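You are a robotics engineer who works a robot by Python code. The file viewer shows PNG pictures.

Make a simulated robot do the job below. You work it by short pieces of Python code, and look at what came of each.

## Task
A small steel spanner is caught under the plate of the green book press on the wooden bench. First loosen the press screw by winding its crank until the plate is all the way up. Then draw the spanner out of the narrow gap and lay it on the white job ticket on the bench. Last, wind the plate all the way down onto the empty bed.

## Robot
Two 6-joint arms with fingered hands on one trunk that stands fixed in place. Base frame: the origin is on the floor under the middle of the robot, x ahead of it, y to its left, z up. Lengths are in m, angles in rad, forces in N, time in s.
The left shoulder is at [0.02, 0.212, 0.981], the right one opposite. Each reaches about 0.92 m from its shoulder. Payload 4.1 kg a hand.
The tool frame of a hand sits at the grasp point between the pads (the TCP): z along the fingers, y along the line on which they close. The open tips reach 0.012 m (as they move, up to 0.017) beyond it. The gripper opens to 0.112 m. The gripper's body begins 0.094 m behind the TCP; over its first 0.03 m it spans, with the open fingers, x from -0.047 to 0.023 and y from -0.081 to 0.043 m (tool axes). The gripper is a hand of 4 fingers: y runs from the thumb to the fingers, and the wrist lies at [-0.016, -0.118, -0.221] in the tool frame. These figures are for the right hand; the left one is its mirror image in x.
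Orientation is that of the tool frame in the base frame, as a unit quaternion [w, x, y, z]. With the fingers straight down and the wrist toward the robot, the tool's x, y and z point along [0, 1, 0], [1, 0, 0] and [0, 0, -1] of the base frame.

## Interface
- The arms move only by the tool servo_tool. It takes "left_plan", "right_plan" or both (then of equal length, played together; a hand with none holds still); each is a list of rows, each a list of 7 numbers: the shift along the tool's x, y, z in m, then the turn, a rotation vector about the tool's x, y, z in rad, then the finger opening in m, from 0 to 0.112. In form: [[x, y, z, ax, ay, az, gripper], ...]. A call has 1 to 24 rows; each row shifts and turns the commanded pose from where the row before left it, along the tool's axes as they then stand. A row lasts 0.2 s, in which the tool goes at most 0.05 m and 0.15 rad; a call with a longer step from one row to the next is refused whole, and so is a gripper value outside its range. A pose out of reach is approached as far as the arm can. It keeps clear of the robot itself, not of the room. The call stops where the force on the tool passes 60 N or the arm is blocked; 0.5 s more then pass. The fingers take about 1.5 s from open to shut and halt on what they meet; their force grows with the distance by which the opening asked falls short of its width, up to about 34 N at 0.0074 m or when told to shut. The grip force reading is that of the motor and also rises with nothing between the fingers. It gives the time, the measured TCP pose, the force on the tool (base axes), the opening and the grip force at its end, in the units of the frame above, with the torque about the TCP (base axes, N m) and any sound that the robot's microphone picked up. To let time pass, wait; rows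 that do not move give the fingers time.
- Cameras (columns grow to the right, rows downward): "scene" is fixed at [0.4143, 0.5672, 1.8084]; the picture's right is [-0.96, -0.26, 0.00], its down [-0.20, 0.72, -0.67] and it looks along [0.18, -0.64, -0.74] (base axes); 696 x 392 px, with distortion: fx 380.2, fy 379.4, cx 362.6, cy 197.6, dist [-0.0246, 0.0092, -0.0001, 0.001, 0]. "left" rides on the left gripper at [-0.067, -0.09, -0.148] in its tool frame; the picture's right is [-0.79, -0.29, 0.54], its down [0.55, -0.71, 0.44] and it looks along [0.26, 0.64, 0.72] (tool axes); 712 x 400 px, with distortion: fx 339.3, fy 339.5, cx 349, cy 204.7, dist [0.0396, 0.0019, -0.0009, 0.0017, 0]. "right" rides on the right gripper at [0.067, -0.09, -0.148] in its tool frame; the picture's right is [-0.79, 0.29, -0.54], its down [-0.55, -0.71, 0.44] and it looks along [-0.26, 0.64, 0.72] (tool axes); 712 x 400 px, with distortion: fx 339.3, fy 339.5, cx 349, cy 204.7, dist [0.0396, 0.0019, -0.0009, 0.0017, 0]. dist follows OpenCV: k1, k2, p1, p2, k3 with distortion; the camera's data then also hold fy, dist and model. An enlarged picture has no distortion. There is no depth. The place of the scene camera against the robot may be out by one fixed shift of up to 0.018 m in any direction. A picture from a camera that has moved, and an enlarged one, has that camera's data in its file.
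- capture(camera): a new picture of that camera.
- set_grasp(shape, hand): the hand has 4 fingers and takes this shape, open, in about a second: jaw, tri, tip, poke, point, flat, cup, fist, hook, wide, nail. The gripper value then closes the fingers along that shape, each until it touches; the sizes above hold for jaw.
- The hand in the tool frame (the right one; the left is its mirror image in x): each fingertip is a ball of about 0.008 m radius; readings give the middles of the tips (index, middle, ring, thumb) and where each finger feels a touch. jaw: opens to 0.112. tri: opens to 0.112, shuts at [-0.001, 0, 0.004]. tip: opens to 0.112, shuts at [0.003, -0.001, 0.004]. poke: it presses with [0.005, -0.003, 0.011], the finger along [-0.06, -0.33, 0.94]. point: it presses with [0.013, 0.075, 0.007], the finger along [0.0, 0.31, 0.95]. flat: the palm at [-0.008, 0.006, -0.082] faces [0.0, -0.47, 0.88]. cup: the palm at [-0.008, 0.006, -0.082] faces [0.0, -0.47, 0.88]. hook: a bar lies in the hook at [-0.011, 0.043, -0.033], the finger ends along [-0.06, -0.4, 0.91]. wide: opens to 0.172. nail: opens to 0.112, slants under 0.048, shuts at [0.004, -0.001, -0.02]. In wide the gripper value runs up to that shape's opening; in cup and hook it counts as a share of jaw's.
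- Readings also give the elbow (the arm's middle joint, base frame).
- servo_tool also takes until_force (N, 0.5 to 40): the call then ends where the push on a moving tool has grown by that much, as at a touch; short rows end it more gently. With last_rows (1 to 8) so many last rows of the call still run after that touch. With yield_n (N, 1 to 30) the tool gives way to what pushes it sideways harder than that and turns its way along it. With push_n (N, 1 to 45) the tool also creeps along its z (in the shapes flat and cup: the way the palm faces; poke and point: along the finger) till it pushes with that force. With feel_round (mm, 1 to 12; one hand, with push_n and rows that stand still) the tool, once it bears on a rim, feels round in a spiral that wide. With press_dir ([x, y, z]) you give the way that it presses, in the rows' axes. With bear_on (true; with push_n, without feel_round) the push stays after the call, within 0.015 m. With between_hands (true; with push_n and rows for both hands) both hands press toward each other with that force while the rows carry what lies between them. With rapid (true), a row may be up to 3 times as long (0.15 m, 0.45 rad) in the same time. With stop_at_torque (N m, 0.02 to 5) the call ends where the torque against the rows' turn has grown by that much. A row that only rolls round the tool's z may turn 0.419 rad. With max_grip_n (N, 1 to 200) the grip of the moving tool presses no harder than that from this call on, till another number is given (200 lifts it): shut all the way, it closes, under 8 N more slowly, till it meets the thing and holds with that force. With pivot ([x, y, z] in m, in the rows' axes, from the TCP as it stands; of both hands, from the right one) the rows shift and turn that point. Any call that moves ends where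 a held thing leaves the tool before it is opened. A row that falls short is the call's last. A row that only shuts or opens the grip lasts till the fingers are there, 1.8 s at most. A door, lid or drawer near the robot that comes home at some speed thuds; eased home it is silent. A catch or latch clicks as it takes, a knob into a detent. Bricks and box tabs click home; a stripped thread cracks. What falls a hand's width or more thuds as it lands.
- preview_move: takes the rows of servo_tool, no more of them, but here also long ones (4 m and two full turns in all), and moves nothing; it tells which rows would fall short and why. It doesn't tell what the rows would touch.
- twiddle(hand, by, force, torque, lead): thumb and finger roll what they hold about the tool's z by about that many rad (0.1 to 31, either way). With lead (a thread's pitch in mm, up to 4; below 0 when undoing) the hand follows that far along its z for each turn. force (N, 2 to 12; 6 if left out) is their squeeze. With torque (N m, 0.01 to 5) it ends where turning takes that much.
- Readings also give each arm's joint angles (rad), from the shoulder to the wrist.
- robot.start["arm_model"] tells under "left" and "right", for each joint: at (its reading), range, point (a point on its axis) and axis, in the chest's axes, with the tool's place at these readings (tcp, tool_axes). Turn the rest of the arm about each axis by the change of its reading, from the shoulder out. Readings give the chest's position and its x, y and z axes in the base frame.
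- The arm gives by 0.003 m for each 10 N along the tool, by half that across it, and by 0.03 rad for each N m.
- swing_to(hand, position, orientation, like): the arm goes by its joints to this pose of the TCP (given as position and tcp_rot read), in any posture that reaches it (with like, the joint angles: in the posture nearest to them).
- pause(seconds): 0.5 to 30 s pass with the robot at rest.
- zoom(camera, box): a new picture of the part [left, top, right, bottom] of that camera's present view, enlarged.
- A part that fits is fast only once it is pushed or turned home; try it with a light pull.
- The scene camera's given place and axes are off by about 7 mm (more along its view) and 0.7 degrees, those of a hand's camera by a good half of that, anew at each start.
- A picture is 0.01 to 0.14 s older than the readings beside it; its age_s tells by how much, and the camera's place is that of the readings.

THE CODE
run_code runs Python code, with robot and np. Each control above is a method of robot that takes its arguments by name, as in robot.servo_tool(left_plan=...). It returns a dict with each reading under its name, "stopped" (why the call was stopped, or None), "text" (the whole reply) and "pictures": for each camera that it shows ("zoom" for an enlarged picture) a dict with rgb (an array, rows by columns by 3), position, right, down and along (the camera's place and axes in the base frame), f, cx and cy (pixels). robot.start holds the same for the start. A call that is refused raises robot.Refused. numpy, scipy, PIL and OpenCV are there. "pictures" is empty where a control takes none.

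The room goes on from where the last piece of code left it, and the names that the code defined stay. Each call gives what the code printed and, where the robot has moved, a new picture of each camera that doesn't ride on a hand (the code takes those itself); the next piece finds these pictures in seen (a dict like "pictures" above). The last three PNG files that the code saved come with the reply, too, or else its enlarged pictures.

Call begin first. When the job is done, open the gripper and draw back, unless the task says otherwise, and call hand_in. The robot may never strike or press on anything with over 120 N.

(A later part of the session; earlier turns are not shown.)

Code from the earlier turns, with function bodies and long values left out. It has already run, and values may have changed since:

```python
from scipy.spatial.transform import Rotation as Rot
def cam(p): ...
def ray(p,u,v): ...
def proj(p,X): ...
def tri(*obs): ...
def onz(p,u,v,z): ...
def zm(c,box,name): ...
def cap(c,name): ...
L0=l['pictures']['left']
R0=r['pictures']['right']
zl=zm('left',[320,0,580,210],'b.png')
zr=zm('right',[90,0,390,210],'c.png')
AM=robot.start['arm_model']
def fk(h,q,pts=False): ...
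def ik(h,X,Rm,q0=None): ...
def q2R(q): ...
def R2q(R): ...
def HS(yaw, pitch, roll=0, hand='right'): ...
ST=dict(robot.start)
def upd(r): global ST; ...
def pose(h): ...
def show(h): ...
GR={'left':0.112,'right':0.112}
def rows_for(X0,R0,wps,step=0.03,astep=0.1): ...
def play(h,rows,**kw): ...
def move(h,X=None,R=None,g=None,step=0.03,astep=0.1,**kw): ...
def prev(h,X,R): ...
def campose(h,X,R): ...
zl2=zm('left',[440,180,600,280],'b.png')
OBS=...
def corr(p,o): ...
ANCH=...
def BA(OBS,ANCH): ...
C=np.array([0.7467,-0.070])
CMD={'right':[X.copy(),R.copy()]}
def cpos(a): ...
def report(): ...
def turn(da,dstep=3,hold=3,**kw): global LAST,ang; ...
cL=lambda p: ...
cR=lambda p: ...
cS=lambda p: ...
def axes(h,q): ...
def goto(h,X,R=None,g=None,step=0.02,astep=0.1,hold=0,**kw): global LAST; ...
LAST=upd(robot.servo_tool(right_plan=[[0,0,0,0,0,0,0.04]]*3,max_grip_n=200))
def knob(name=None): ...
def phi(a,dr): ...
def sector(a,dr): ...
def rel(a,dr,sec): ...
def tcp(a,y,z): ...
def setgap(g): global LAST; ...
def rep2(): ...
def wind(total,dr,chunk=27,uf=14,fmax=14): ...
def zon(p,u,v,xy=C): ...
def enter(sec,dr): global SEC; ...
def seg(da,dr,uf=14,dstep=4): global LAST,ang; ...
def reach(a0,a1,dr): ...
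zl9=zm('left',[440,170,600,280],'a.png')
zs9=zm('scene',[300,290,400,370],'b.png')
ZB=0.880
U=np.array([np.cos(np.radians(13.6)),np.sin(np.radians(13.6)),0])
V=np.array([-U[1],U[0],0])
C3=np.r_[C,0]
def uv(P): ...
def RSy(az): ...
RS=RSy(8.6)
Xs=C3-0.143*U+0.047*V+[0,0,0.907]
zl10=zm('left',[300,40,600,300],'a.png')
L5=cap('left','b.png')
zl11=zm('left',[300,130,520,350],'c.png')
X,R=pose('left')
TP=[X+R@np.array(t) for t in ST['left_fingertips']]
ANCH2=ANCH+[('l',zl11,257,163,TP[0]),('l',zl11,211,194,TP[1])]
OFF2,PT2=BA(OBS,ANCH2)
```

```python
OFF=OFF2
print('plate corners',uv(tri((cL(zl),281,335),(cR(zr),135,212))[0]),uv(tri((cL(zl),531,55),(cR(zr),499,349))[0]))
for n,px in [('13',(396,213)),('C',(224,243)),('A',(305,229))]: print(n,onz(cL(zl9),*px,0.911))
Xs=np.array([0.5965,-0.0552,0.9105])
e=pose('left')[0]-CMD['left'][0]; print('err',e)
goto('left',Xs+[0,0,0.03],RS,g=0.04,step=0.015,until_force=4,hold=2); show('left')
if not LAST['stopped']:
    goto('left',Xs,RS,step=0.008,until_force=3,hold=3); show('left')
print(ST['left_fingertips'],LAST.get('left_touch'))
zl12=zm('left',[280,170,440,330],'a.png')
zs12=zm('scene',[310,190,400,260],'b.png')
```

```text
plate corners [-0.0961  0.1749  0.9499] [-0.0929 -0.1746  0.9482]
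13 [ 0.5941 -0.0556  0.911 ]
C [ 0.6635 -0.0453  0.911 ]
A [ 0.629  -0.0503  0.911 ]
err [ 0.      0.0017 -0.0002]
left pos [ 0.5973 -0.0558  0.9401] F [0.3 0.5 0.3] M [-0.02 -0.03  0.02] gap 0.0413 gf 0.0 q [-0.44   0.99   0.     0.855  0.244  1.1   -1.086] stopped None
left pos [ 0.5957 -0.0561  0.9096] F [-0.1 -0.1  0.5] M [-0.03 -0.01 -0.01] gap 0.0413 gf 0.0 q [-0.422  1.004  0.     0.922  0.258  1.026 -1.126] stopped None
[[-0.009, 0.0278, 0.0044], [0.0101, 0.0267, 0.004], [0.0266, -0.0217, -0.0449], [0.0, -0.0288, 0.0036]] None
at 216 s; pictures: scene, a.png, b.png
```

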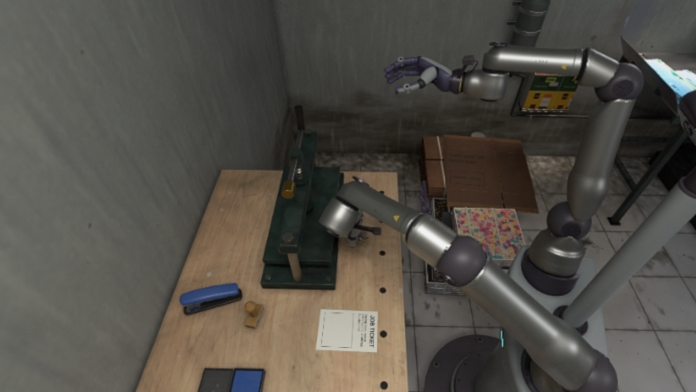

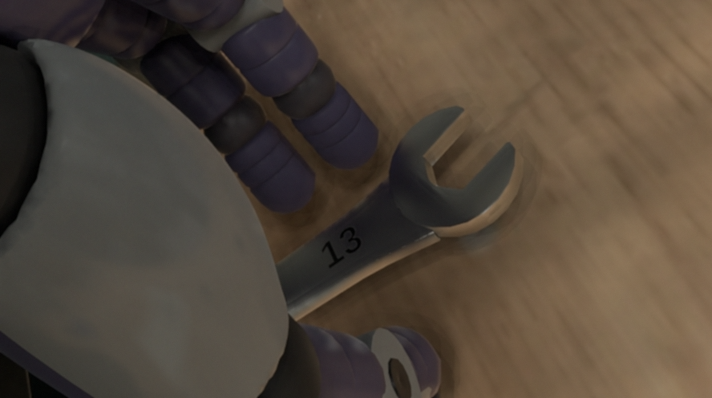

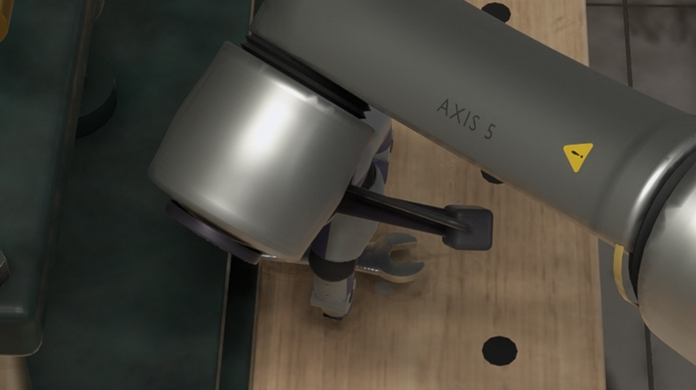

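```python
X,R=pose('left')
P,e=tri((cL(zl12),341,246),(cL(zl9),396,213),(cL(zl11),356,309),(cR(zr),264,332));print(P,e,R.T@(P-X))
P=onz(cL(zl12),341,246,0.911);print(P,R.T@(P-X))
goto('left',CMD['left'][0]+[0,0.001,0.0018],RS,hold=2); show('left')
GR['left']=0.0
LAST=upd(robot.servo_tool(left_plan=[[0,0,0,0,0,0,0.0]]*5,max_grip_n=10)); show('left')
print(ST['left_fingertips'],LAST.get('left_touch'),LAST.get('left_mean force'))
zl13=zm('left',[280,170,440,330],'a.png')
zs12=zm('scene',[310,190,400,260],'b.png')
```

```text
[ 0.5961 -0.0555  0.9104] [0.0011, 0.0017, 0.0007, 0.0003] [ 0.0005 -0.0005 -0.0008]
[ 0.5967 -0.0546  0.911 ] [ 0.0012 -0.0013 -0.0014]
left pos [ 0.5973 -0.0547  0.9122] F [ 0.6 -0.1  0.4] M [0.02 0.04 0.  ] gap 0.0413 gf 0.0 q [-0.422  0.998  0.     0.925  0.258  1.028 -1.126] stopped None
left pos [ 0.5971 -0.0553  0.9123] F [-0.7 -0.3  1.9] M [ 0.   -0.01 -0.01] gap 0.0001 gf 4.8 q [-0.422  0.998  0.     0.925  0.257  1.03  -1.126] stopped None
[[-0.0057, 0.0044, 0.0038], [0.0108, 0.0055, 0.004], [0.0272, -0.0248, -0.0573], [-0.0006, -0.0092, 0.003]] [None, [0.0132, 0.0031, 0.009], None, [0.0019, -0.0078, 0.0092]] [-0.38, 0.12, 0.66]
at 220 s; pictures: scene, a.png, b.png
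```

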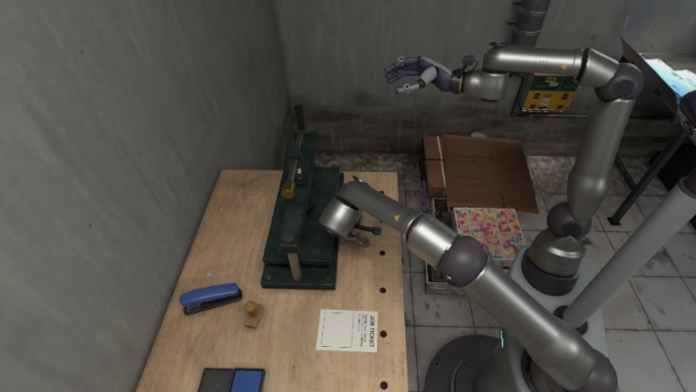

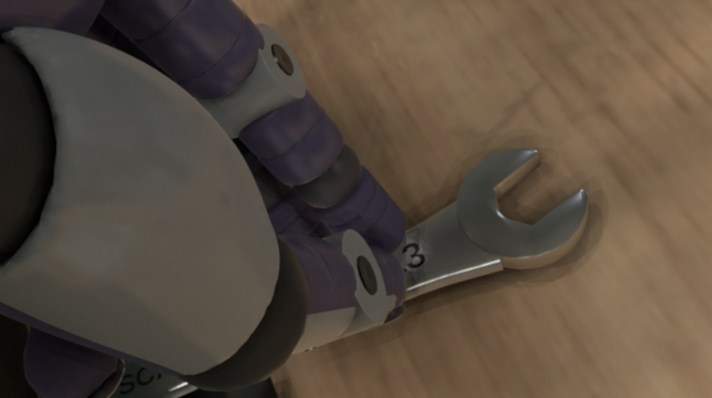

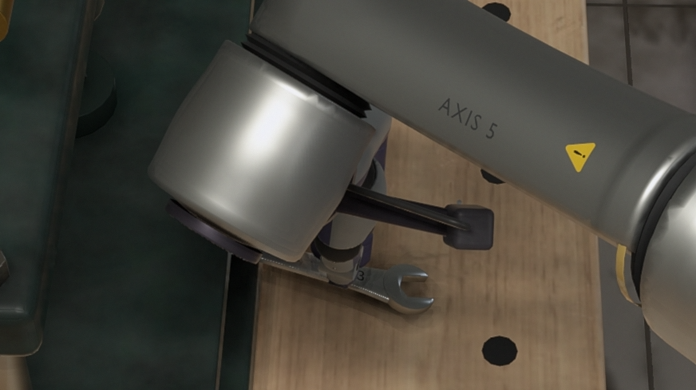

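```python
print(tri((cL(zl13),499,205),(cS(zs12),400,290)))
goto('left',CMD['left'][0]+[0,0,0.004],RS,step=0.001)
goto('left',CMD['left'][0]+[0,0,0.012],RS,step=0.002,hold=3)
show('left');print(LAST.get('left_touch'))
zl13=zm('left',[280,170,460,340],'a.png')
zs12=zm('scene',[310,190,400,260],'b.png')
```

```text
(array([ 0.5669, -0.0639,  0.8789]), [0.0012, 0.0012])
left pos [ 0.5979 -0.0549  0.9275] F [-0.4 -0.3 -0.3] M [ 0.02 -0.01  0.  ] gap 0.0001 gf 10.0 q [-0.429  0.995  0.     0.885  0.25   1.07  -1.105] stopped None
None
at 224 s; pictures: scene, a.png, b.png
```

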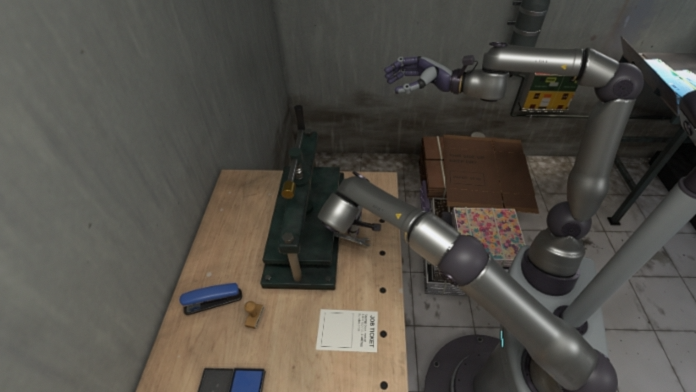

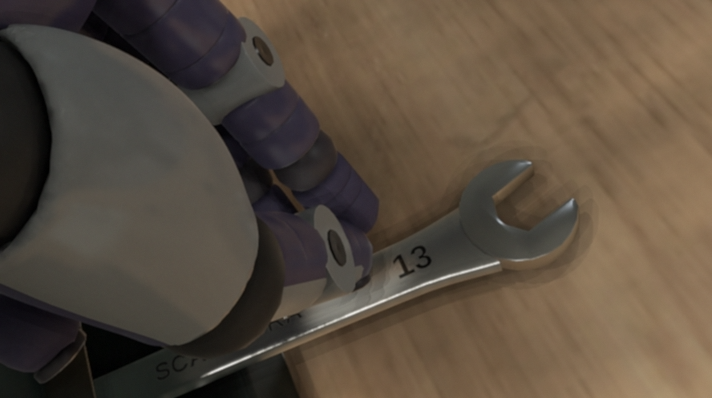

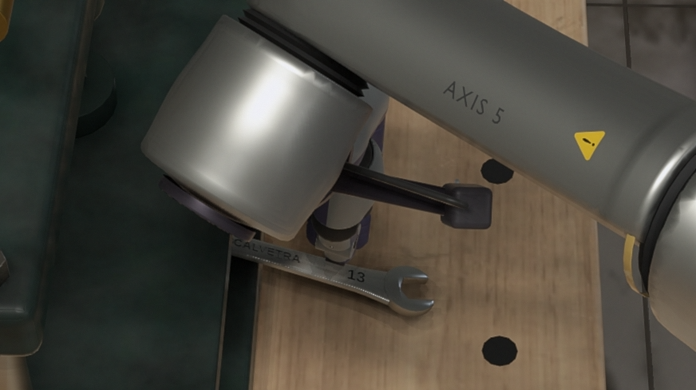

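```python
goto('left',CMD['left'][0]+[0,0,0.05],RS,step=0.02)
goto('left',np.array([0.56,0.06,1.03]),Rot.from_rotvec(np.radians(-20)*V).as_matrix()@RSy(25),g=0.10,step=0.03,hold=2); show('left')
L6=cap('left','c.png')
px=proj(cL(L6),C3-0.125*U+0.055*V+[0,0,0.9]);print(px)
zl14=zm('left',[int(px[0]-90),int(px[1]-55),int(px[0]+90),int(px[1]+55)],'a.png')
zs14=zm('scene',[325,220,380,255],'b.png')
```

```text
left pos [0.5591 0.0592 1.0313] F [-0.4 -1.1  0.1] M [ 0.01  0.01 -0.04] gap 0.1003 gf 0.0 q [-0.456  0.421  0.     1.672 -0.084  0.464 -0.833] stopped None
[425.7323 196.0974]
at 226 s; pictures: scene, c.png, a.png, b.png
```

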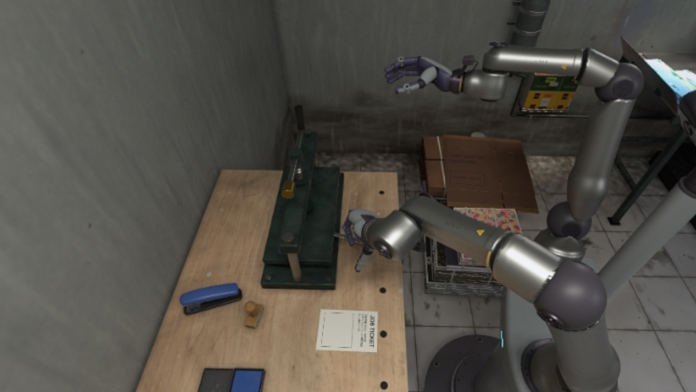

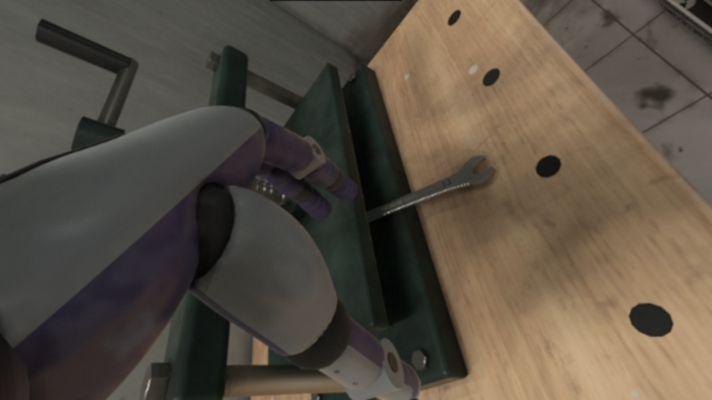

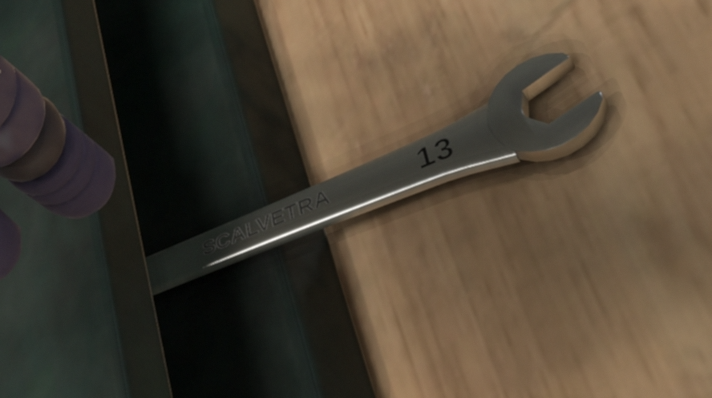

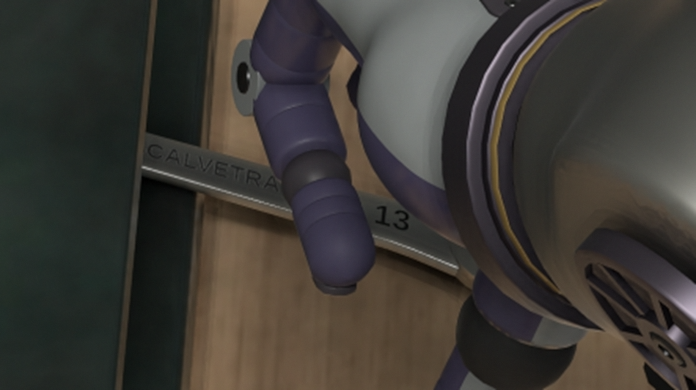

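```python
Rv=Rot.from_euler('y',-25,degrees=True).as_matrix()@RSy(80)
Xv=np.array([0.52,-0.08,0.99])
p=campose('left',Xv,Rv);print(p['position'],proj(p,C3-0.125*U+0.055*V+[0,0,0.9]),proj(p,C3-0.02*U+0.05*V+[0,0,0.93]))
print(ik('left',Xv,Rv,ST['left_joint angles']))
print(prev('left',Xv,Rv))
```

```text
[ 0.3668 -0.129   1.0833] [375.214  299.7943] [325.8555 240.4295]
(array([-0.7872,  0.6159,  0.    ,  1.747 ,  1.4661, -0.7321, -1.4034]), np.float64(1.4932702903245613e-09))
left hand would fall short: row 2, 3, 4 (row 2: the arm can't take that pose from this posture; short by 0.011 m and 0.07 rad; another posture of the arm reaches the last pose)
left fingertips at the last pose, as now bent (base frame): [[0.572, -0.1, 1.007], [0.577, -0.079, 1.008], [0.488, -0.049, 1.022], [0.47, -0.069, 0.961]]
at 226 s; pictures: scene
```

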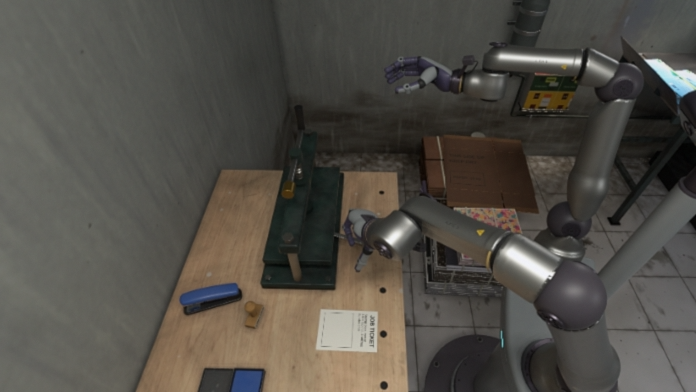

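```python
Rdown=np.array([[0,1,0],[1,0,0],[0,0,-1]]).T
rng=np.random.default_rng(0)
def allik(h,X,R,n=25):
    rg=np.array(AM[h]['range']); sols=[]
    for i in range(n):
        q,e=ik(h,X,R,rng.uniform(rg[:,0],rg[:,1]))
        if e<1e-4 and not any(np.abs(q-s).max()<0.05 for s in sols): sols.append(q)
    return sols
Rv=Rot.from_euler('ZY',[30,-28],degrees=True).as_matrix()@Rdown
Xv=np.array([0.53,-0.28,1.0])
p=campose('right',Xv,Rv);print(p['position'],proj(p,C3-0.125*U+0.055*V+[0,0,0.9]),proj(p,C3-0.02*U+0.05*V+[0,0,0.93]))
for q in allik('right',Xv,Rv): print(q,fk('right',q,True)[2][3],fk('right',q,True)[2][5])
print(ST['right_joint angles'])
print(prev('right',Xv,Rv))
```

```text
[ 0.3662 -0.295   1.0888] [161.3675 145.9657] [236.3543 123.0943]
[ 0.2761  0.2151  0.      1.8086  1.1794  0.5512 -1.8592] [ 0.1305 -0.3633  1.3041] [ 0.3579 -0.3985  1.1399]
[ 0.2969  0.1739  0.      2.2447 -1.3047 -0.5424  0.5081] [ 0.1157 -0.3629  1.3089] [ 0.3579 -0.3985  1.1399]
[0.072, -0.063, 0.0, 1.703, 1.522, -0.054, -0.515]
every row is in reach
right fingertips at the last pose, as now bent (base frame): [[0.556, -0.255, 1.013], [0.567, -0.272, 1.014], [0.576, -0.291, 1.017], [0.502, -0.296, 0.978]]
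at 226 s; pictures: scene
```

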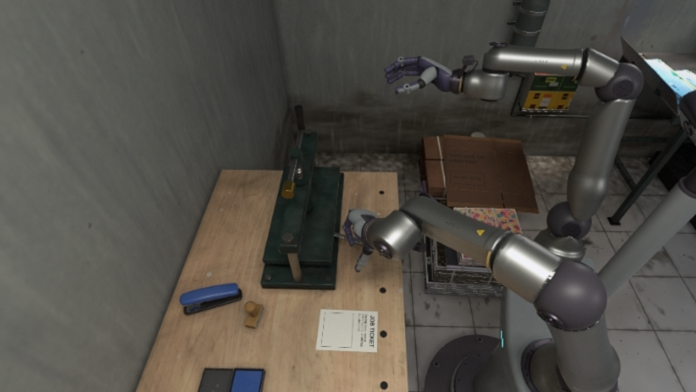

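```python
Xv=np.array([0.53,-0.27,0.98])
goto('right',Xv,Rv,step=0.035,hold=2); show('right')
R7=cap('right','c.png')
px=proj(cR(R7),C3-0.11*U+0.055*V+[0,0,0.905]);print(px)
BOXR=[int(px[0]-80),int(px[1]-45),int(px[0]+80),int(px[1]+45)]
zr14=zm('right',BOXR,'a.png')
```

```text
right pos [ 0.5281 -0.2693  0.9783] F [ 0.7 -0.1 -0.7] M [ 0.01  0.02 -0.03] gap 0.0595 gf 0.0 q [ 0.295  0.25   0.     1.854  1.311  0.545 -2.018] stopped None
[197.6416 135.9685]
at 230 s; pictures: scene, c.png, a.png
```

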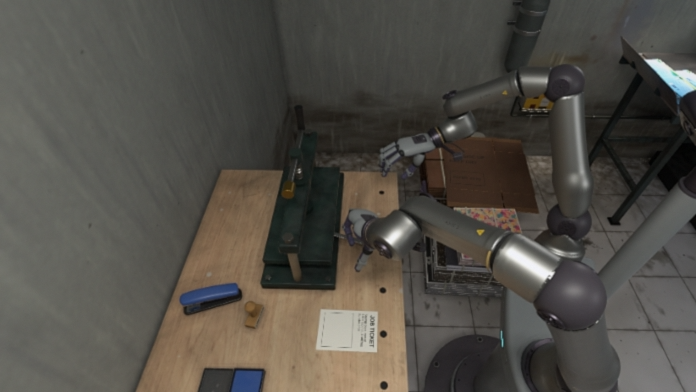

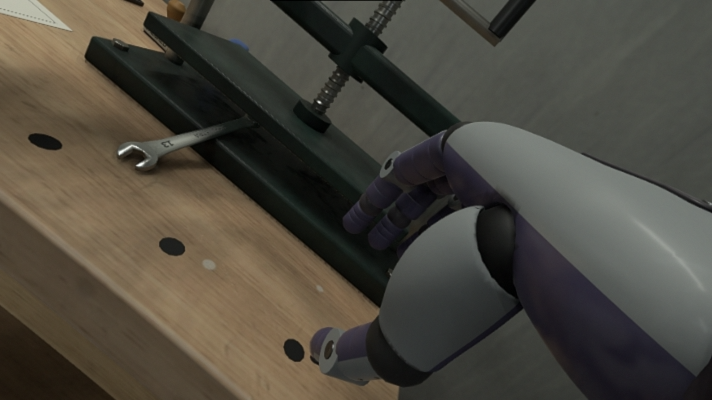

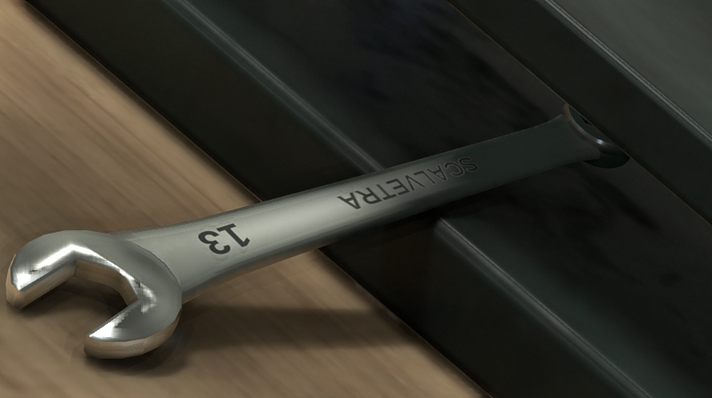

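```python
OBS['13b']=[('l',zl14,435,153),('r',zr14,224,240),('l',zl13,412,262),('s',zs14,392,218)]
OBS['Ab']=[('l',zl14,321,201),('r',zr14,350,200)]
OBS['Cb']=[('l',zl14,224,239),('r',zr14,453,168),('s',zs14,155,152),('l',zl13,178,364)]
OBS['h0']+=[('l',L6,651,319)]
OBS['h1']+=[('l',L6,548,166),('r',R7,45,142)]
OBS['h2']+=[('l',L6,491,77),('r',R7,172,246)]
OBS['h3']+=[('l',L6,454,17),('r',R7,294,350)]
OBS['bbnear']+=[('l',L6,421,357),('r',R7,121,42)]
OFF3,PT3=BA(OBS,ANCH2)
for k in OFF3: print(k,OFF3[k])
for k in PT3: print(k,PT3[k],uv(PT3[k]))
d=PT3['Cb']-PT3['13b'];d/=np.linalg.norm(d);print(d,'az',np.degrees(np.arctan2(d[1],d[0])),'slope',np.degrees(np.arcsin(d[2])))
```

```text
rms 0.7635170268181519 max 2.6535022272547564
l [ 0.0011  0.0014 -0.0086 -0.0043 -0.0094  0.0104]
r [-0.0031 -0.005  -0.0124 -0.0062 -0.0038 -0.0037]
s [ 0.0138  0.0088 -0.0042  0.0027 -0.0003 -0.0043]
htop [ 0.6427 -0.0368  1.2145] [-0.0933  0.0568  1.2145]
hub [ 0.7474 -0.0691  1.1593] [0.0009 0.0007 1.1593]
brass [ 0.8613 -0.1051  1.1433] [ 0.1032 -0.0611  1.1433]
rodend [ 0.6349 -0.0338  1.1433] [-0.1001  0.0615  1.1433]
boltfar [ 0.7942 -0.2581  1.0972] [ 0.0019 -0.194   1.0972]
boltnear [0.7005 0.1194 1.097 ] [-0.0003  0.195   1.097 ]
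sproot [ 0.5723 -0.063   0.91  ] [-0.1678  0.0478  0.91  ]
h0 [0.4756 0.0788 0.8817] [-0.2285  0.2084  0.8817]
h1 [ 0.5054 -0.0373  0.8804] [-0.2269  0.0885  0.8804]
h2 [ 0.5348 -0.1545  0.8808] [-0.2258 -0.0323  0.8808]
h3 [ 0.5645 -0.2715  0.88  ] [-0.2244 -0.153   0.88  ]
bbnear [0.6217 0.1026 0.9161] [-0.0809  0.1971  0.9161]
bbfar [ 0.7207 -0.2833  0.9131] [-0.0754 -0.2012  0.9131]
13 [ 0.5962 -0.0553  0.9114] [-0.1428  0.0496  0.9114]
tk1 [0.6178 0.1751 0.8825] [-0.0676  0.2685  0.8825]
13b [ 0.5883 -0.0513  0.898 ] [-0.1496  0.0554  0.898 ]
Ab [ 0.6204 -0.0458  0.9082] [-0.1171  0.0532  0.9082]
Cb [ 0.6502 -0.0414  0.9184] [-0.0871  0.0505  0.9184]
[0.9391 0.1501 0.309 ] az 9.080760597191926 slope 17.99957598896508
at 230 s; pictures: none, as the robot has not moved
```

```python
OFF=OFF3
dsp=d.copy(); lat=np.cross([0,0,1],dsp); lat/=np.linalg.norm(lat); nsp=np.cross(dsp,lat)
RT=np.array([dsp,-lat,-nsp]).T; print(np.linalg.det(RT))
Ptop=PT3['Ab']-0.012*dsp
Xs=Ptop-0.0025*nsp+0.002*nsp
print(Ptop,Xs,uv(Xs),ik('left',Xs,RT,ST['left_joint angles']),ik('left',Xs+0.06*nsp,RT,ST['left_joint angles']))
# ring start
o,dd=ray(cR(zr14),572,130); w=PT3['Ab']-o; A_=np.array([dd,-dsp]).T; s=np.linalg.lstsq(A_,w,rcond=None)[0]; print('ring start along',s[1])
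goto('left',Xs+0.06*nsp,RT,g=0.04,step=0.025,hold=2); show('left')
goto('left',Xs+0.015*nsp,RT,step=0.012,until_force=3,hold=2); show('left')
if not LAST['stopped']:
    goto('left',Xs,RT,step=0.005,until_force=3,hold=2); show('left')
X,R=pose('left'); print('err tool',R.T@(X-Xs),Rot.from_matrix(RT.T@R).as_rotvec(),ST['left_fingertips'])
zl15=zm('left',[280,170,440,330],'a.png')
zr15=zm('right',BOXR,'b.png')
```

```text
1.0000000000000002
[ 0.6091 -0.0476  0.9045] [ 0.6093 -0.0476  0.9041] [-0.1283  0.0541  0.9041] (array([-0.4628,  0.8499,  0.    ,  1.3312,  0.1635,  0.5316, -1.243 ]), np.float64(6.814054839016811e-09)) (array([-0.5157,  0.7554,  0.    ,  1.3388,  0.105 ,  0.6118, -1.1397]), np.float64(1.2774076997742235e-09))
ring start along 0.07517108225348536
left pos [ 0.5909 -0.0484  0.96  ] F [-0.5 -0.3 -0.2] M [-0.01 -0.01 -0.03] gap 0.039 gf 0.3 q [-0.515  0.754  0.     1.347  0.096  0.607 -1.134] stopped None
left pos [ 0.6044 -0.0479  0.9169] F [ 0.4 -1.   1.1] M [-0.01 -0.01  0.  ] gap 0.0407 gf 0.0 q [-0.478  0.822  0.     1.349  0.138  0.541 -1.206] stopped None
left pos [ 0.6098 -0.0488  0.9046] F [-0.7 -0.2 -0.5] M [ 0.   -0.03  0.05] gap 0.0407 gf 0.0 q [-0.466  0.853  0.     1.326  0.15   0.532 -1.227] stopped None
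err tool [ 0.0005  0.0012 -0.0004] [ 0.0054  0.0007 -0.0009] [[-0.0095, 0.0279, 0.0038], [0.0113, 0.0281, 0.0041], [0.0264, -0.0218, -0.0448], [-0.0001, -0.0291, 0.0033]]
at 236 s; pictures: scene, a.png, b.png
```

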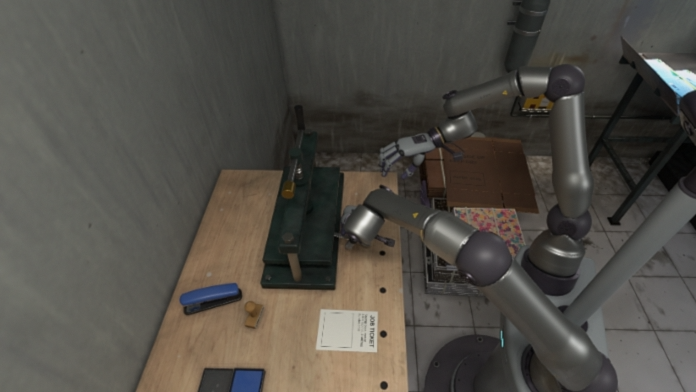

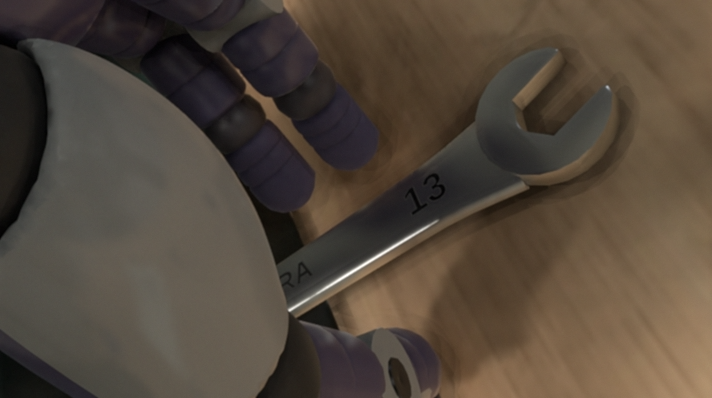

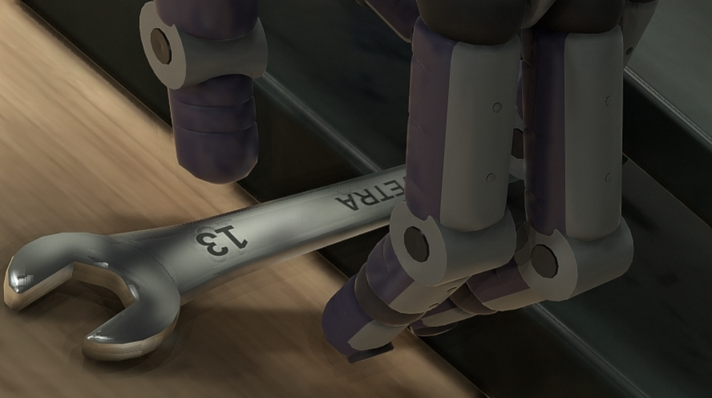

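```python
X,R=pose('left'); TP=[X+R@np.array(t) for t in ST['left_fingertips']]
print('tips in r',[proj(cR(zr15),p).round(0) for p in TP]); print('tips in l',[proj(cL(zl15),p).round(0) for p in TP])
for n,a,b in [('13',(425,194),(221,241)),('A',(302,273),(347,201))]:
    P,e=tri((cL(zl15),*a),(cR(zr15),*b)); print(n,P,e,R.T@(P-X))
P,e=tri((cL(zl15),347,138),(cR(zr15),356,325)); print('index',R.T@(P-X),e)
GR['left']=0.022
LAST=upd(robot.servo_tool(left_plan=[[0,0,0,0,0,0,0.022]]*2)); show('left'); print(ST['left_fingertips'],LAST.get('left_touch'))
zl16=zm('left',[280,170,440,330],'a.png')
zr16=zm('right',BOXR,'b.png')
```

```text
tips in r [array([359., 324.]), array([431., 297.]), array([380., -23.]), array([218., 146.])]
tips in l [array([345., 139.]), array([281., 184.]), array([124., 352.]), array([391., 371.])]
13 [ 0.5874 -0.0519  0.8984] [0.0004, 0.0004] [-0.0234 -0.0005 -0.0011]
A [ 0.6193 -0.0467  0.9089] [0.0001, 0.0001] [ 0.0106 -0.0006 -0.0011]
index [-0.0102  0.0278  0.0039] [0.0002, 0.0002]
left pos [ 0.6097 -0.0488  0.9046] F [ 0.1 -0.4  0.1] M [0.02 0.   0.  ] gap 0.0232 gf 0.1 q [-0.466  0.853  0.     1.326  0.15   0.532 -1.227] stopped None
[[-0.0082, 0.0193, 0.0035], [0.0105, 0.018, 0.004], [0.0268, -0.0215, -0.0452], [0.0, -0.0191, 0.003]] None
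at 237 s; pictures: scene, a.png, b.png
```

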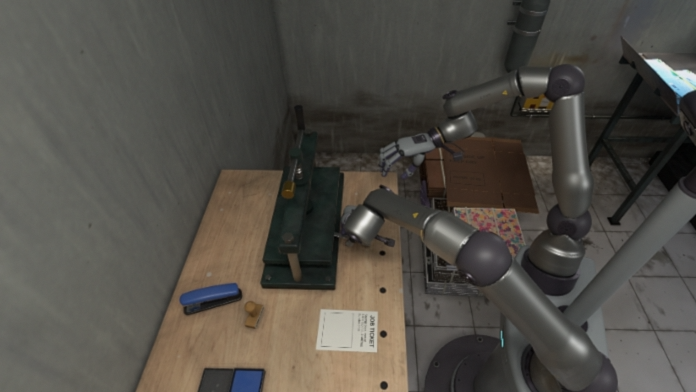

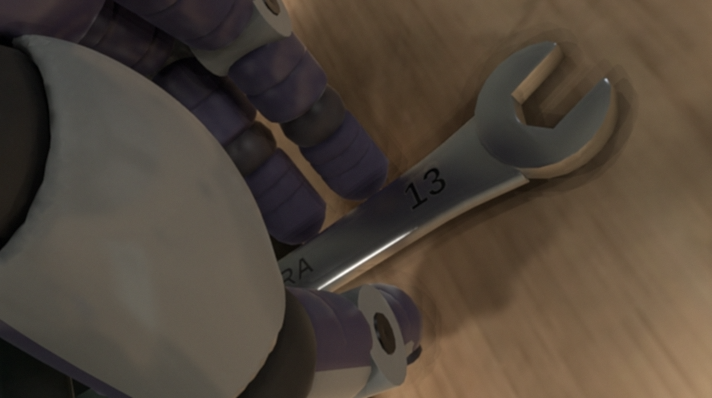

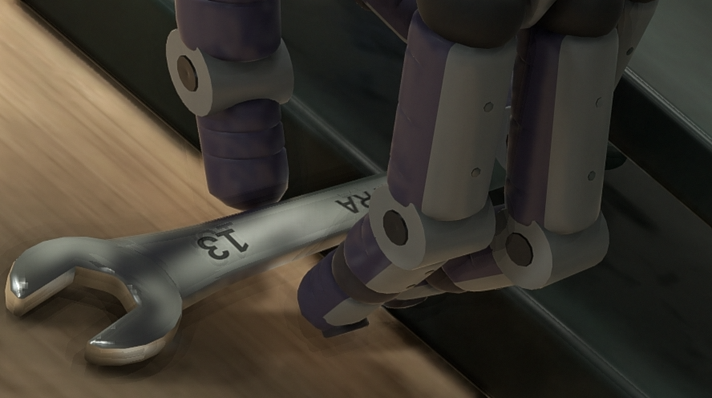

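```python
for g in [0.018,0.0145,0.011]:
    GR['left']=g
    LAST=upd(robot.servo_tool(left_plan=[[0,0,0,0,0,0,g]]*3,max_grip_n=14)); print(g,ST['left_finger_gap'],ST['left_gripper_force'],ST['left_fingertips'],LAST.get('left_touch'),LAST.get('left_mean force'))
    if ST['left_gripper_force']>8: break
zl16=zm('left',[280,170,440,330],'a.png')
zr16=zm('right',BOXR,'b.png')
```

```text
0.018 0.0172 0.1 [[-0.0086, 0.0172, 0.0035], [0.0112, 0.0171, 0.0032], [0.0268, -0.0215, -0.0452], [-0.0001, -0.0181, 0.0043]] None [0.18, -0.2, -0.09]
0.0145 0.0158 9.8 [[-0.0067, 0.0136, 0.0039], [0.0107, 0.0128, 0.0023], [0.0271, -0.0244, -0.0572], [-0.0011, -0.0113, 0.0025]] [[-0.0084, 0.0075, 0.0018], [0.0112, 0.0082, 0.0026], None, [-0.0018, -0.0062, 0.0016]] [0.21, -0.05, -0.04]
at 240 s; pictures: scene, a.png, b.png
```

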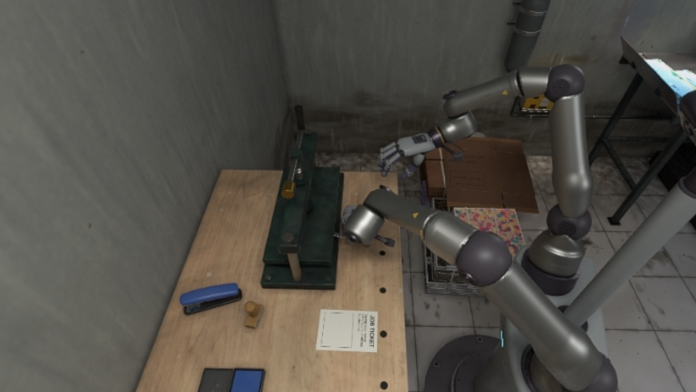

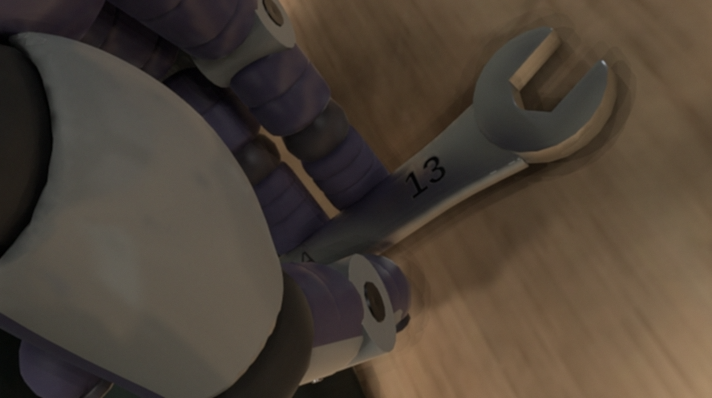

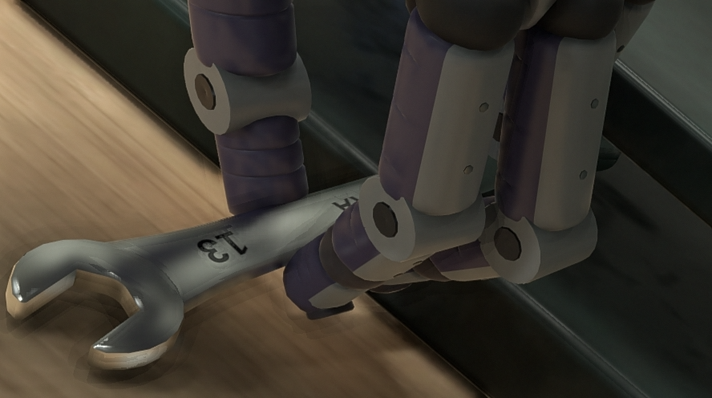

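```python
GR['left']=0.009
LAST=upd(robot.servo_tool(left_plan=[[0,0,0,0,0,0,0.009]]*3,max_grip_n=13)); print(ST['left_finger_gap'],ST['left_gripper_force'],LAST.get('left_touch'))
hd=np.array([dsp[0],dsp[1],0]);hd/=np.linalg.norm(hd)
def RTt(t): return Rot.from_rotvec(np.radians(18-t)*lat).as_matrix()@RT
print(RTt(0))
X0=CMD['left'][0].copy()
for back,z,t in [(0.006,0.909,12),(0.017,0.914,6),(0.032,0.918,2)]:
    P=X0-back*hd; P[2]=z
    goto('left',P,RTt(t),step=0.004,astep=0.03,until_force=4,hold=2); show('left'); print(LAST.get('left_touch'))
    if LAST['stopped']: break
zl16=zm('left',[280,150,460,330],'a.png')
zr16=zm('right',[60,70,300,205],'b.png')
```

```text
0.0088 6.7 None
[[ 0.9875  0.1578 -0.    ]
 [ 0.1578 -0.9875 -0.    ]
 [-0.     -0.     -1.    ]]
STOPPED stopped in row 5 (left hand): the held thing left the tool; the commanded pose is now the measured one
left pos [ 0.6051 -0.048   0.9097] F [ 0.1 -0.4  0.3] M [ 0.04 -0.01 -0.02] gap 0.0087 gf 0.0 q [-0.454  0.876  0.     1.23   0.188  0.677 -1.208] stopped stopped in row 5 (left hand): the held thing left the tool; the commanded pose is now the measured one
None
at 243 s; pictures: scene, a.png, b.png
```

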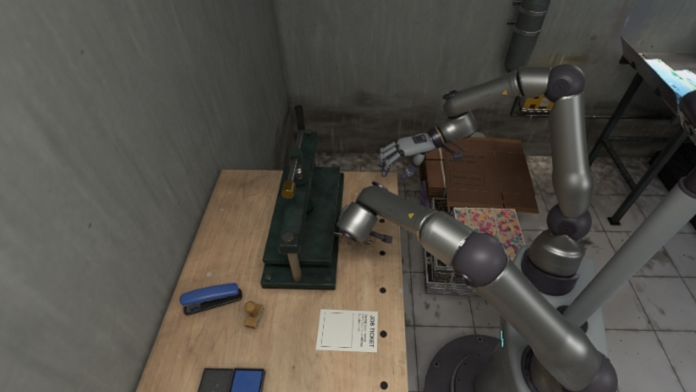

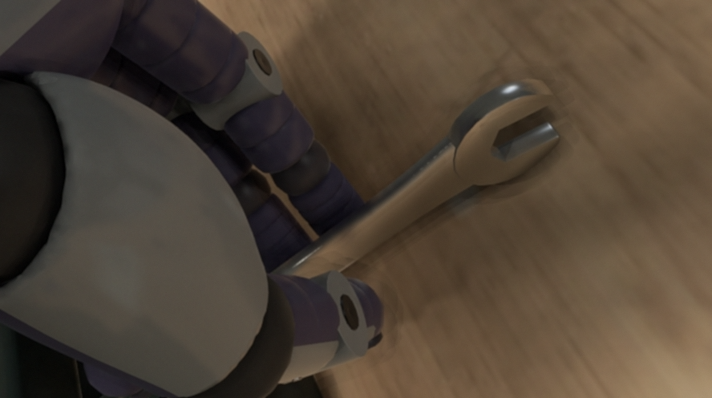

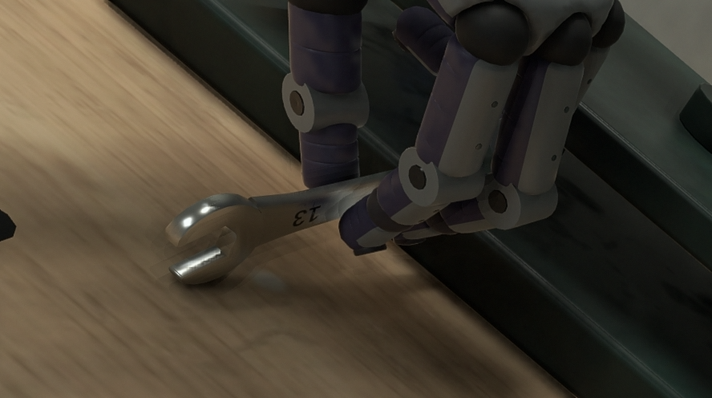

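```python
X,R=pose('left')
P,e=tri((cL(zl16),497,152),(cR(zr16),234,228)); print('root',P,e,R.T@(P-X))
o,dd=ray(cR(zr16),306,216); o=R.T@(o-X); dd=R.T@dd; print('13 in tool', o+dd*(0.002-o[1])/dd[1])
print(ST['left_fingertips'])
goto('left',CMD['left'][0]+[0,0,-0.0015],step=0.002,hold=2)
GR['left']=0.0
LAST=upd(robot.servo_tool(left_plan=[[0,0,0,0,0,0,0.0]]*4,max_grip_n=7)); print(ST['left_finger_gap'],ST['left_gripper_force'],ST['left_fingertips'],LAST.get('left_touch'),LAST.get('left_mean force'))
zl17=zm('left',[280,150,460,330],'a.png')
zr17=zm('right',[60,70,300,205],'b.png')
```

```text
root [ 0.5564 -0.0573  0.897 ] [0.0022, 0.0022] [-0.0511  0.0015  0.0015]
13 in tool [-0.0235  0.002   0.0035]
[[-0.0068, 0.0121, 0.0039], [0.0105, 0.0117, 0.0038], [0.0275, -0.0207, -0.0458], [-0.0002, -0.013, 0.0032]]
0.001 7.4 [[-0.007, 0.0077, 0.0037], [0.0112, 0.0068, 0.004], [0.0266, -0.0242, -0.0571], [0.0004, -0.0084, 0.0029]] [[-0.0063, 0.0033, 0.0033], [0.011, 0.0013, 0.004], None, [-0.0002, -0.0023, 0.0023]] [0.13, -0.36, 0.34]
at 245 s; pictures: scene, a.png, b.png
```

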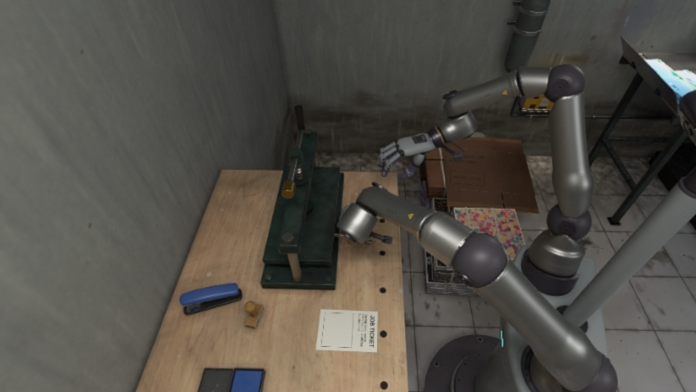

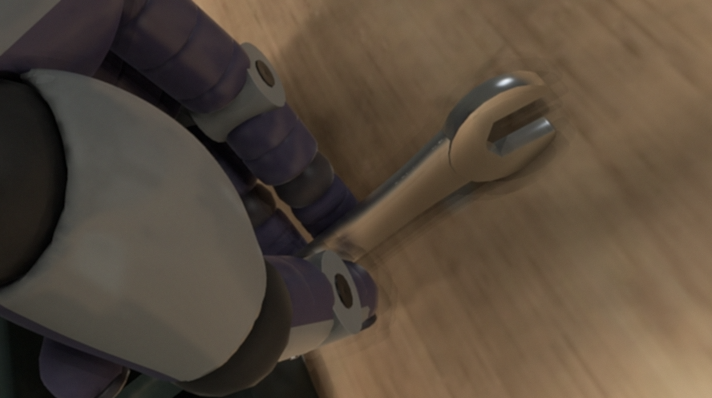

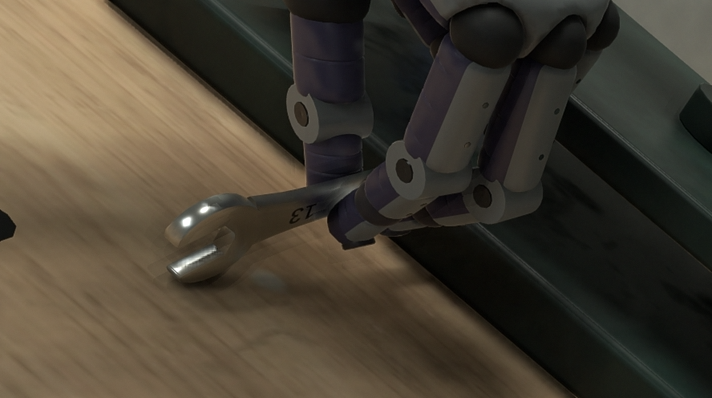

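```python
LAST=upd(robot.servo_tool(left_plan=[[0,0,0,0,0,0,0.0]]*4,max_grip_n=13)); print(ST['left_finger_gap'],ST['left_gripper_force'],LAST.get('left_touch'))
X0=CMD['left'][0].copy()
for back,z,t in [(0.006,0.914,7),(0.018,0.920,2),(0.030,0.922,0)]:
    if LAST.get('left_touch') is None: break
    P=X0-back*hd; P[2]=z
    goto('left',P,RTt(t),step=0.004,astep=0.03,until_force=4,hold=2); show('left'); print(LAST.get('left_touch'))
    if LAST['stopped']: break
zl17=zm('left',[280,150,460,330],'a.png')
zr17=zm('right',[40,60,300,205],'b.png')
```

```text
0.0 13.2 [[-0.0063, 0.0038, 0.0046], [0.0104, 0.0014, 0.0038], None, [-0.0001, -0.0021, 0.0034]]
left pos [ 0.5977 -0.0479  0.9129] F [ 1.   0.7 -1.1] M [-0.01 -0.01  0.01] gap 0.0 gf 12.9 q [-0.438  0.904  0.     1.131  0.229  0.817 -1.185] stopped None
[[-0.0072, 0.0034, 0.0039], [0.01, 0.0005, 0.0043], None, [-0.001, -0.0018, 0.0028]]
left pos [ 0.5871 -0.0504  0.9197] F [-0.2  0.6 -0.7] M [-0.01 -0.04 -0.04] gap 0.0 gf 12.5 q [-0.433  0.925  0.     1.059  0.257  0.934 -1.147] stopped None
[[-0.0073, 0.0035, 0.0043], [0.0105, 0.0008, 0.0039], None, [0.0013, -0.0026, 0.0031]]
left pos [ 0.5747 -0.0543  0.9196] F [-0.4  0.5 -0.9] M [ 0.    0.05 -0.02] gap 0.0 gf 13.4 q [-0.436  0.911  0.     1.086  0.271  0.946 -1.133] stopped None
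[[-0.0069, 0.004, 0.005], [0.0117, 0.0006, 0.0036], None, [0.0004, -0.0022, 0.0033]]
at 250 s; pictures: scene, a.png, b.png
```

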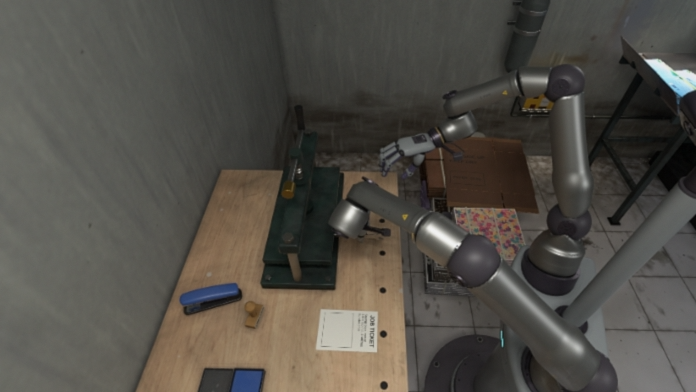

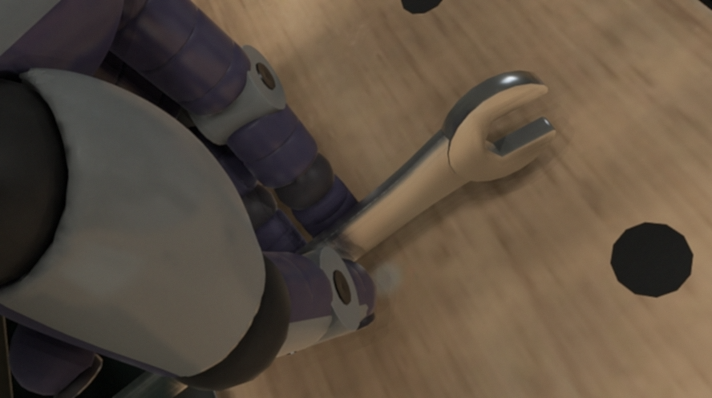

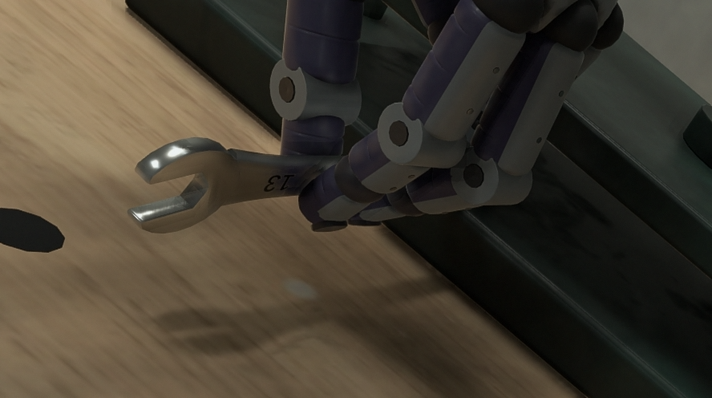

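```python
P=CMD['left'][0]-0.068*hd+[0,0,0.001]
goto('left',P,step=0.005,until_force=4,hold=2); show('left'); print(LAST.get('left_touch'))
zl18=zm('left',[220,150,480,400],'a.png')
zr18=zm('right',[0,20,280,190],'b.png')
zs18=zm('scene',[320,200,420,270],'c.png')
```

```text
left pos [ 0.5075 -0.0622  0.9235] F [ 0.6  1.1 -1.1] M [0.01 0.   0.03] gap 0.0 gf 13.1 q [-0.51   0.752  0.     1.431  0.298  0.749 -1.121] stopped None
[[-0.007, 0.003, 0.0039], [0.0098, 0.0005, 0.0038], None, [0.0005, -0.0019, 0.0035]]
at 253 s; pictures: scene, a.png, b.png, c.png
```

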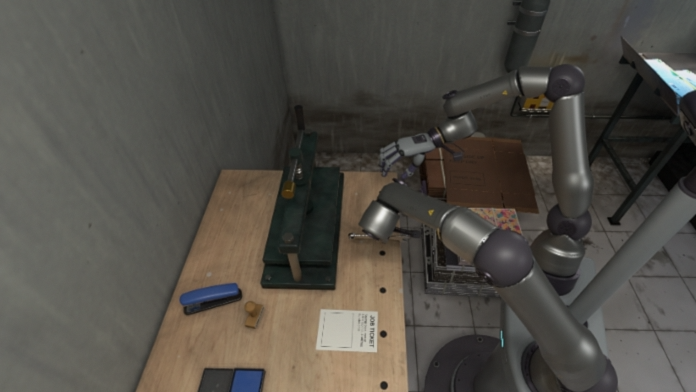

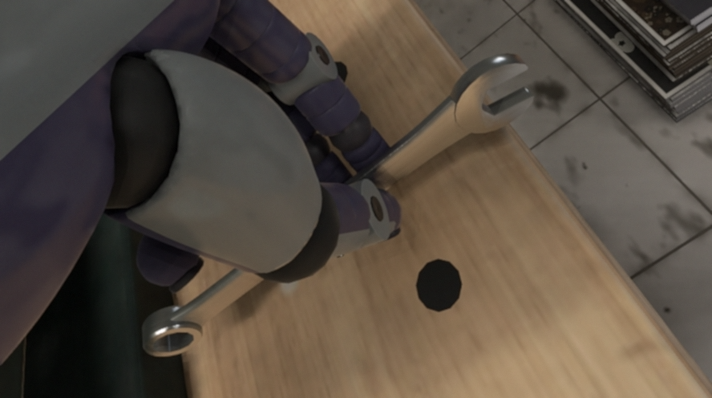

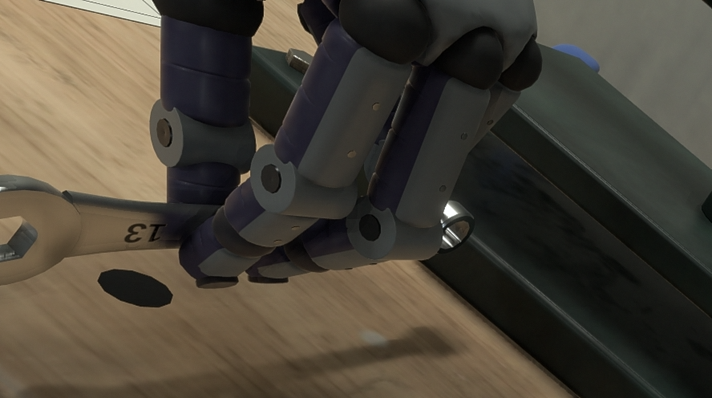

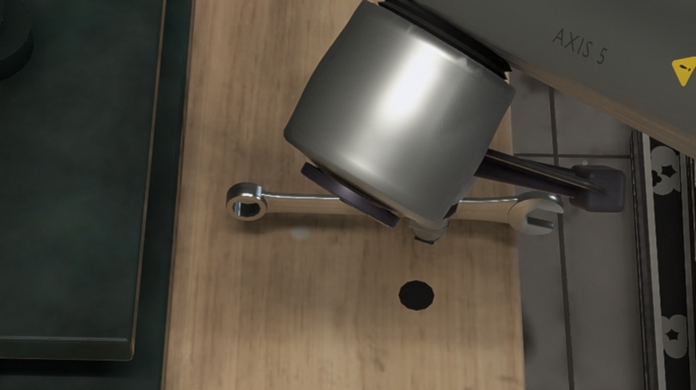

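```python
X,R=pose('left')
for n,obs in [('ring',[(cL(zl18),172,338),(cS(zs18),247,208),(cR(zr18),455,235)]),('ring lr',[(cL(zl18),169,334),(cR(zr18),452,228)]),('root',[(cL(zl18),484,108),(cR(zr18),23,217)]),('13',None)]:
    if obs: P,e=tri(*obs); print(n,P,e,R.T@(P-X))
def ony(p,u,v,y=0.0):
    o,dd=ray(p,u,v); o=R.T@(o-X); dd=R.T@dd; return o+dd*(y-o[1])/dd[1]
for n,px in [('tipU',(527,68)),('tipL',(533,97)),('ring',(172,338)),('ringend',(143,345)),('headlow',(490,133))]: print(n,ony(cL(zl18),*px,-0.002))
goto('left',CMD['left'][0]+[0.012,0.02,0.03],step=0.008,hold=2); print(LAST.get('left_touch'))
```

```text
ring [ 0.6019 -0.0406  0.9215] [0.0026, 0.0038, 0.0034] [ 0.0966 -0.0063  0.0025]
ring lr [ 0.604 -0.04   0.923] [0.0001, 0.0001] [ 0.0988 -0.0065  0.0011]
root [ 0.4573 -0.0704  0.9254] [0.0008, 0.0008] [-0.0509  0.0001 -0.0022]
tipU [-0.0696 -0.002  -0.0105]
tipL [-0.0659 -0.002   0.0056]
ring [ 0.1101 -0.002   0.0131]
ringend [ 0.1184 -0.002   0.0052]
headlow [-0.0475 -0.002   0.0103]
[[-0.0073, 0.0024, 0.0029], [0.0109, 0.0011, 0.0039], None, [0.0014, -0.002, 0.0029]]
at 255 s; pictures: scene
```

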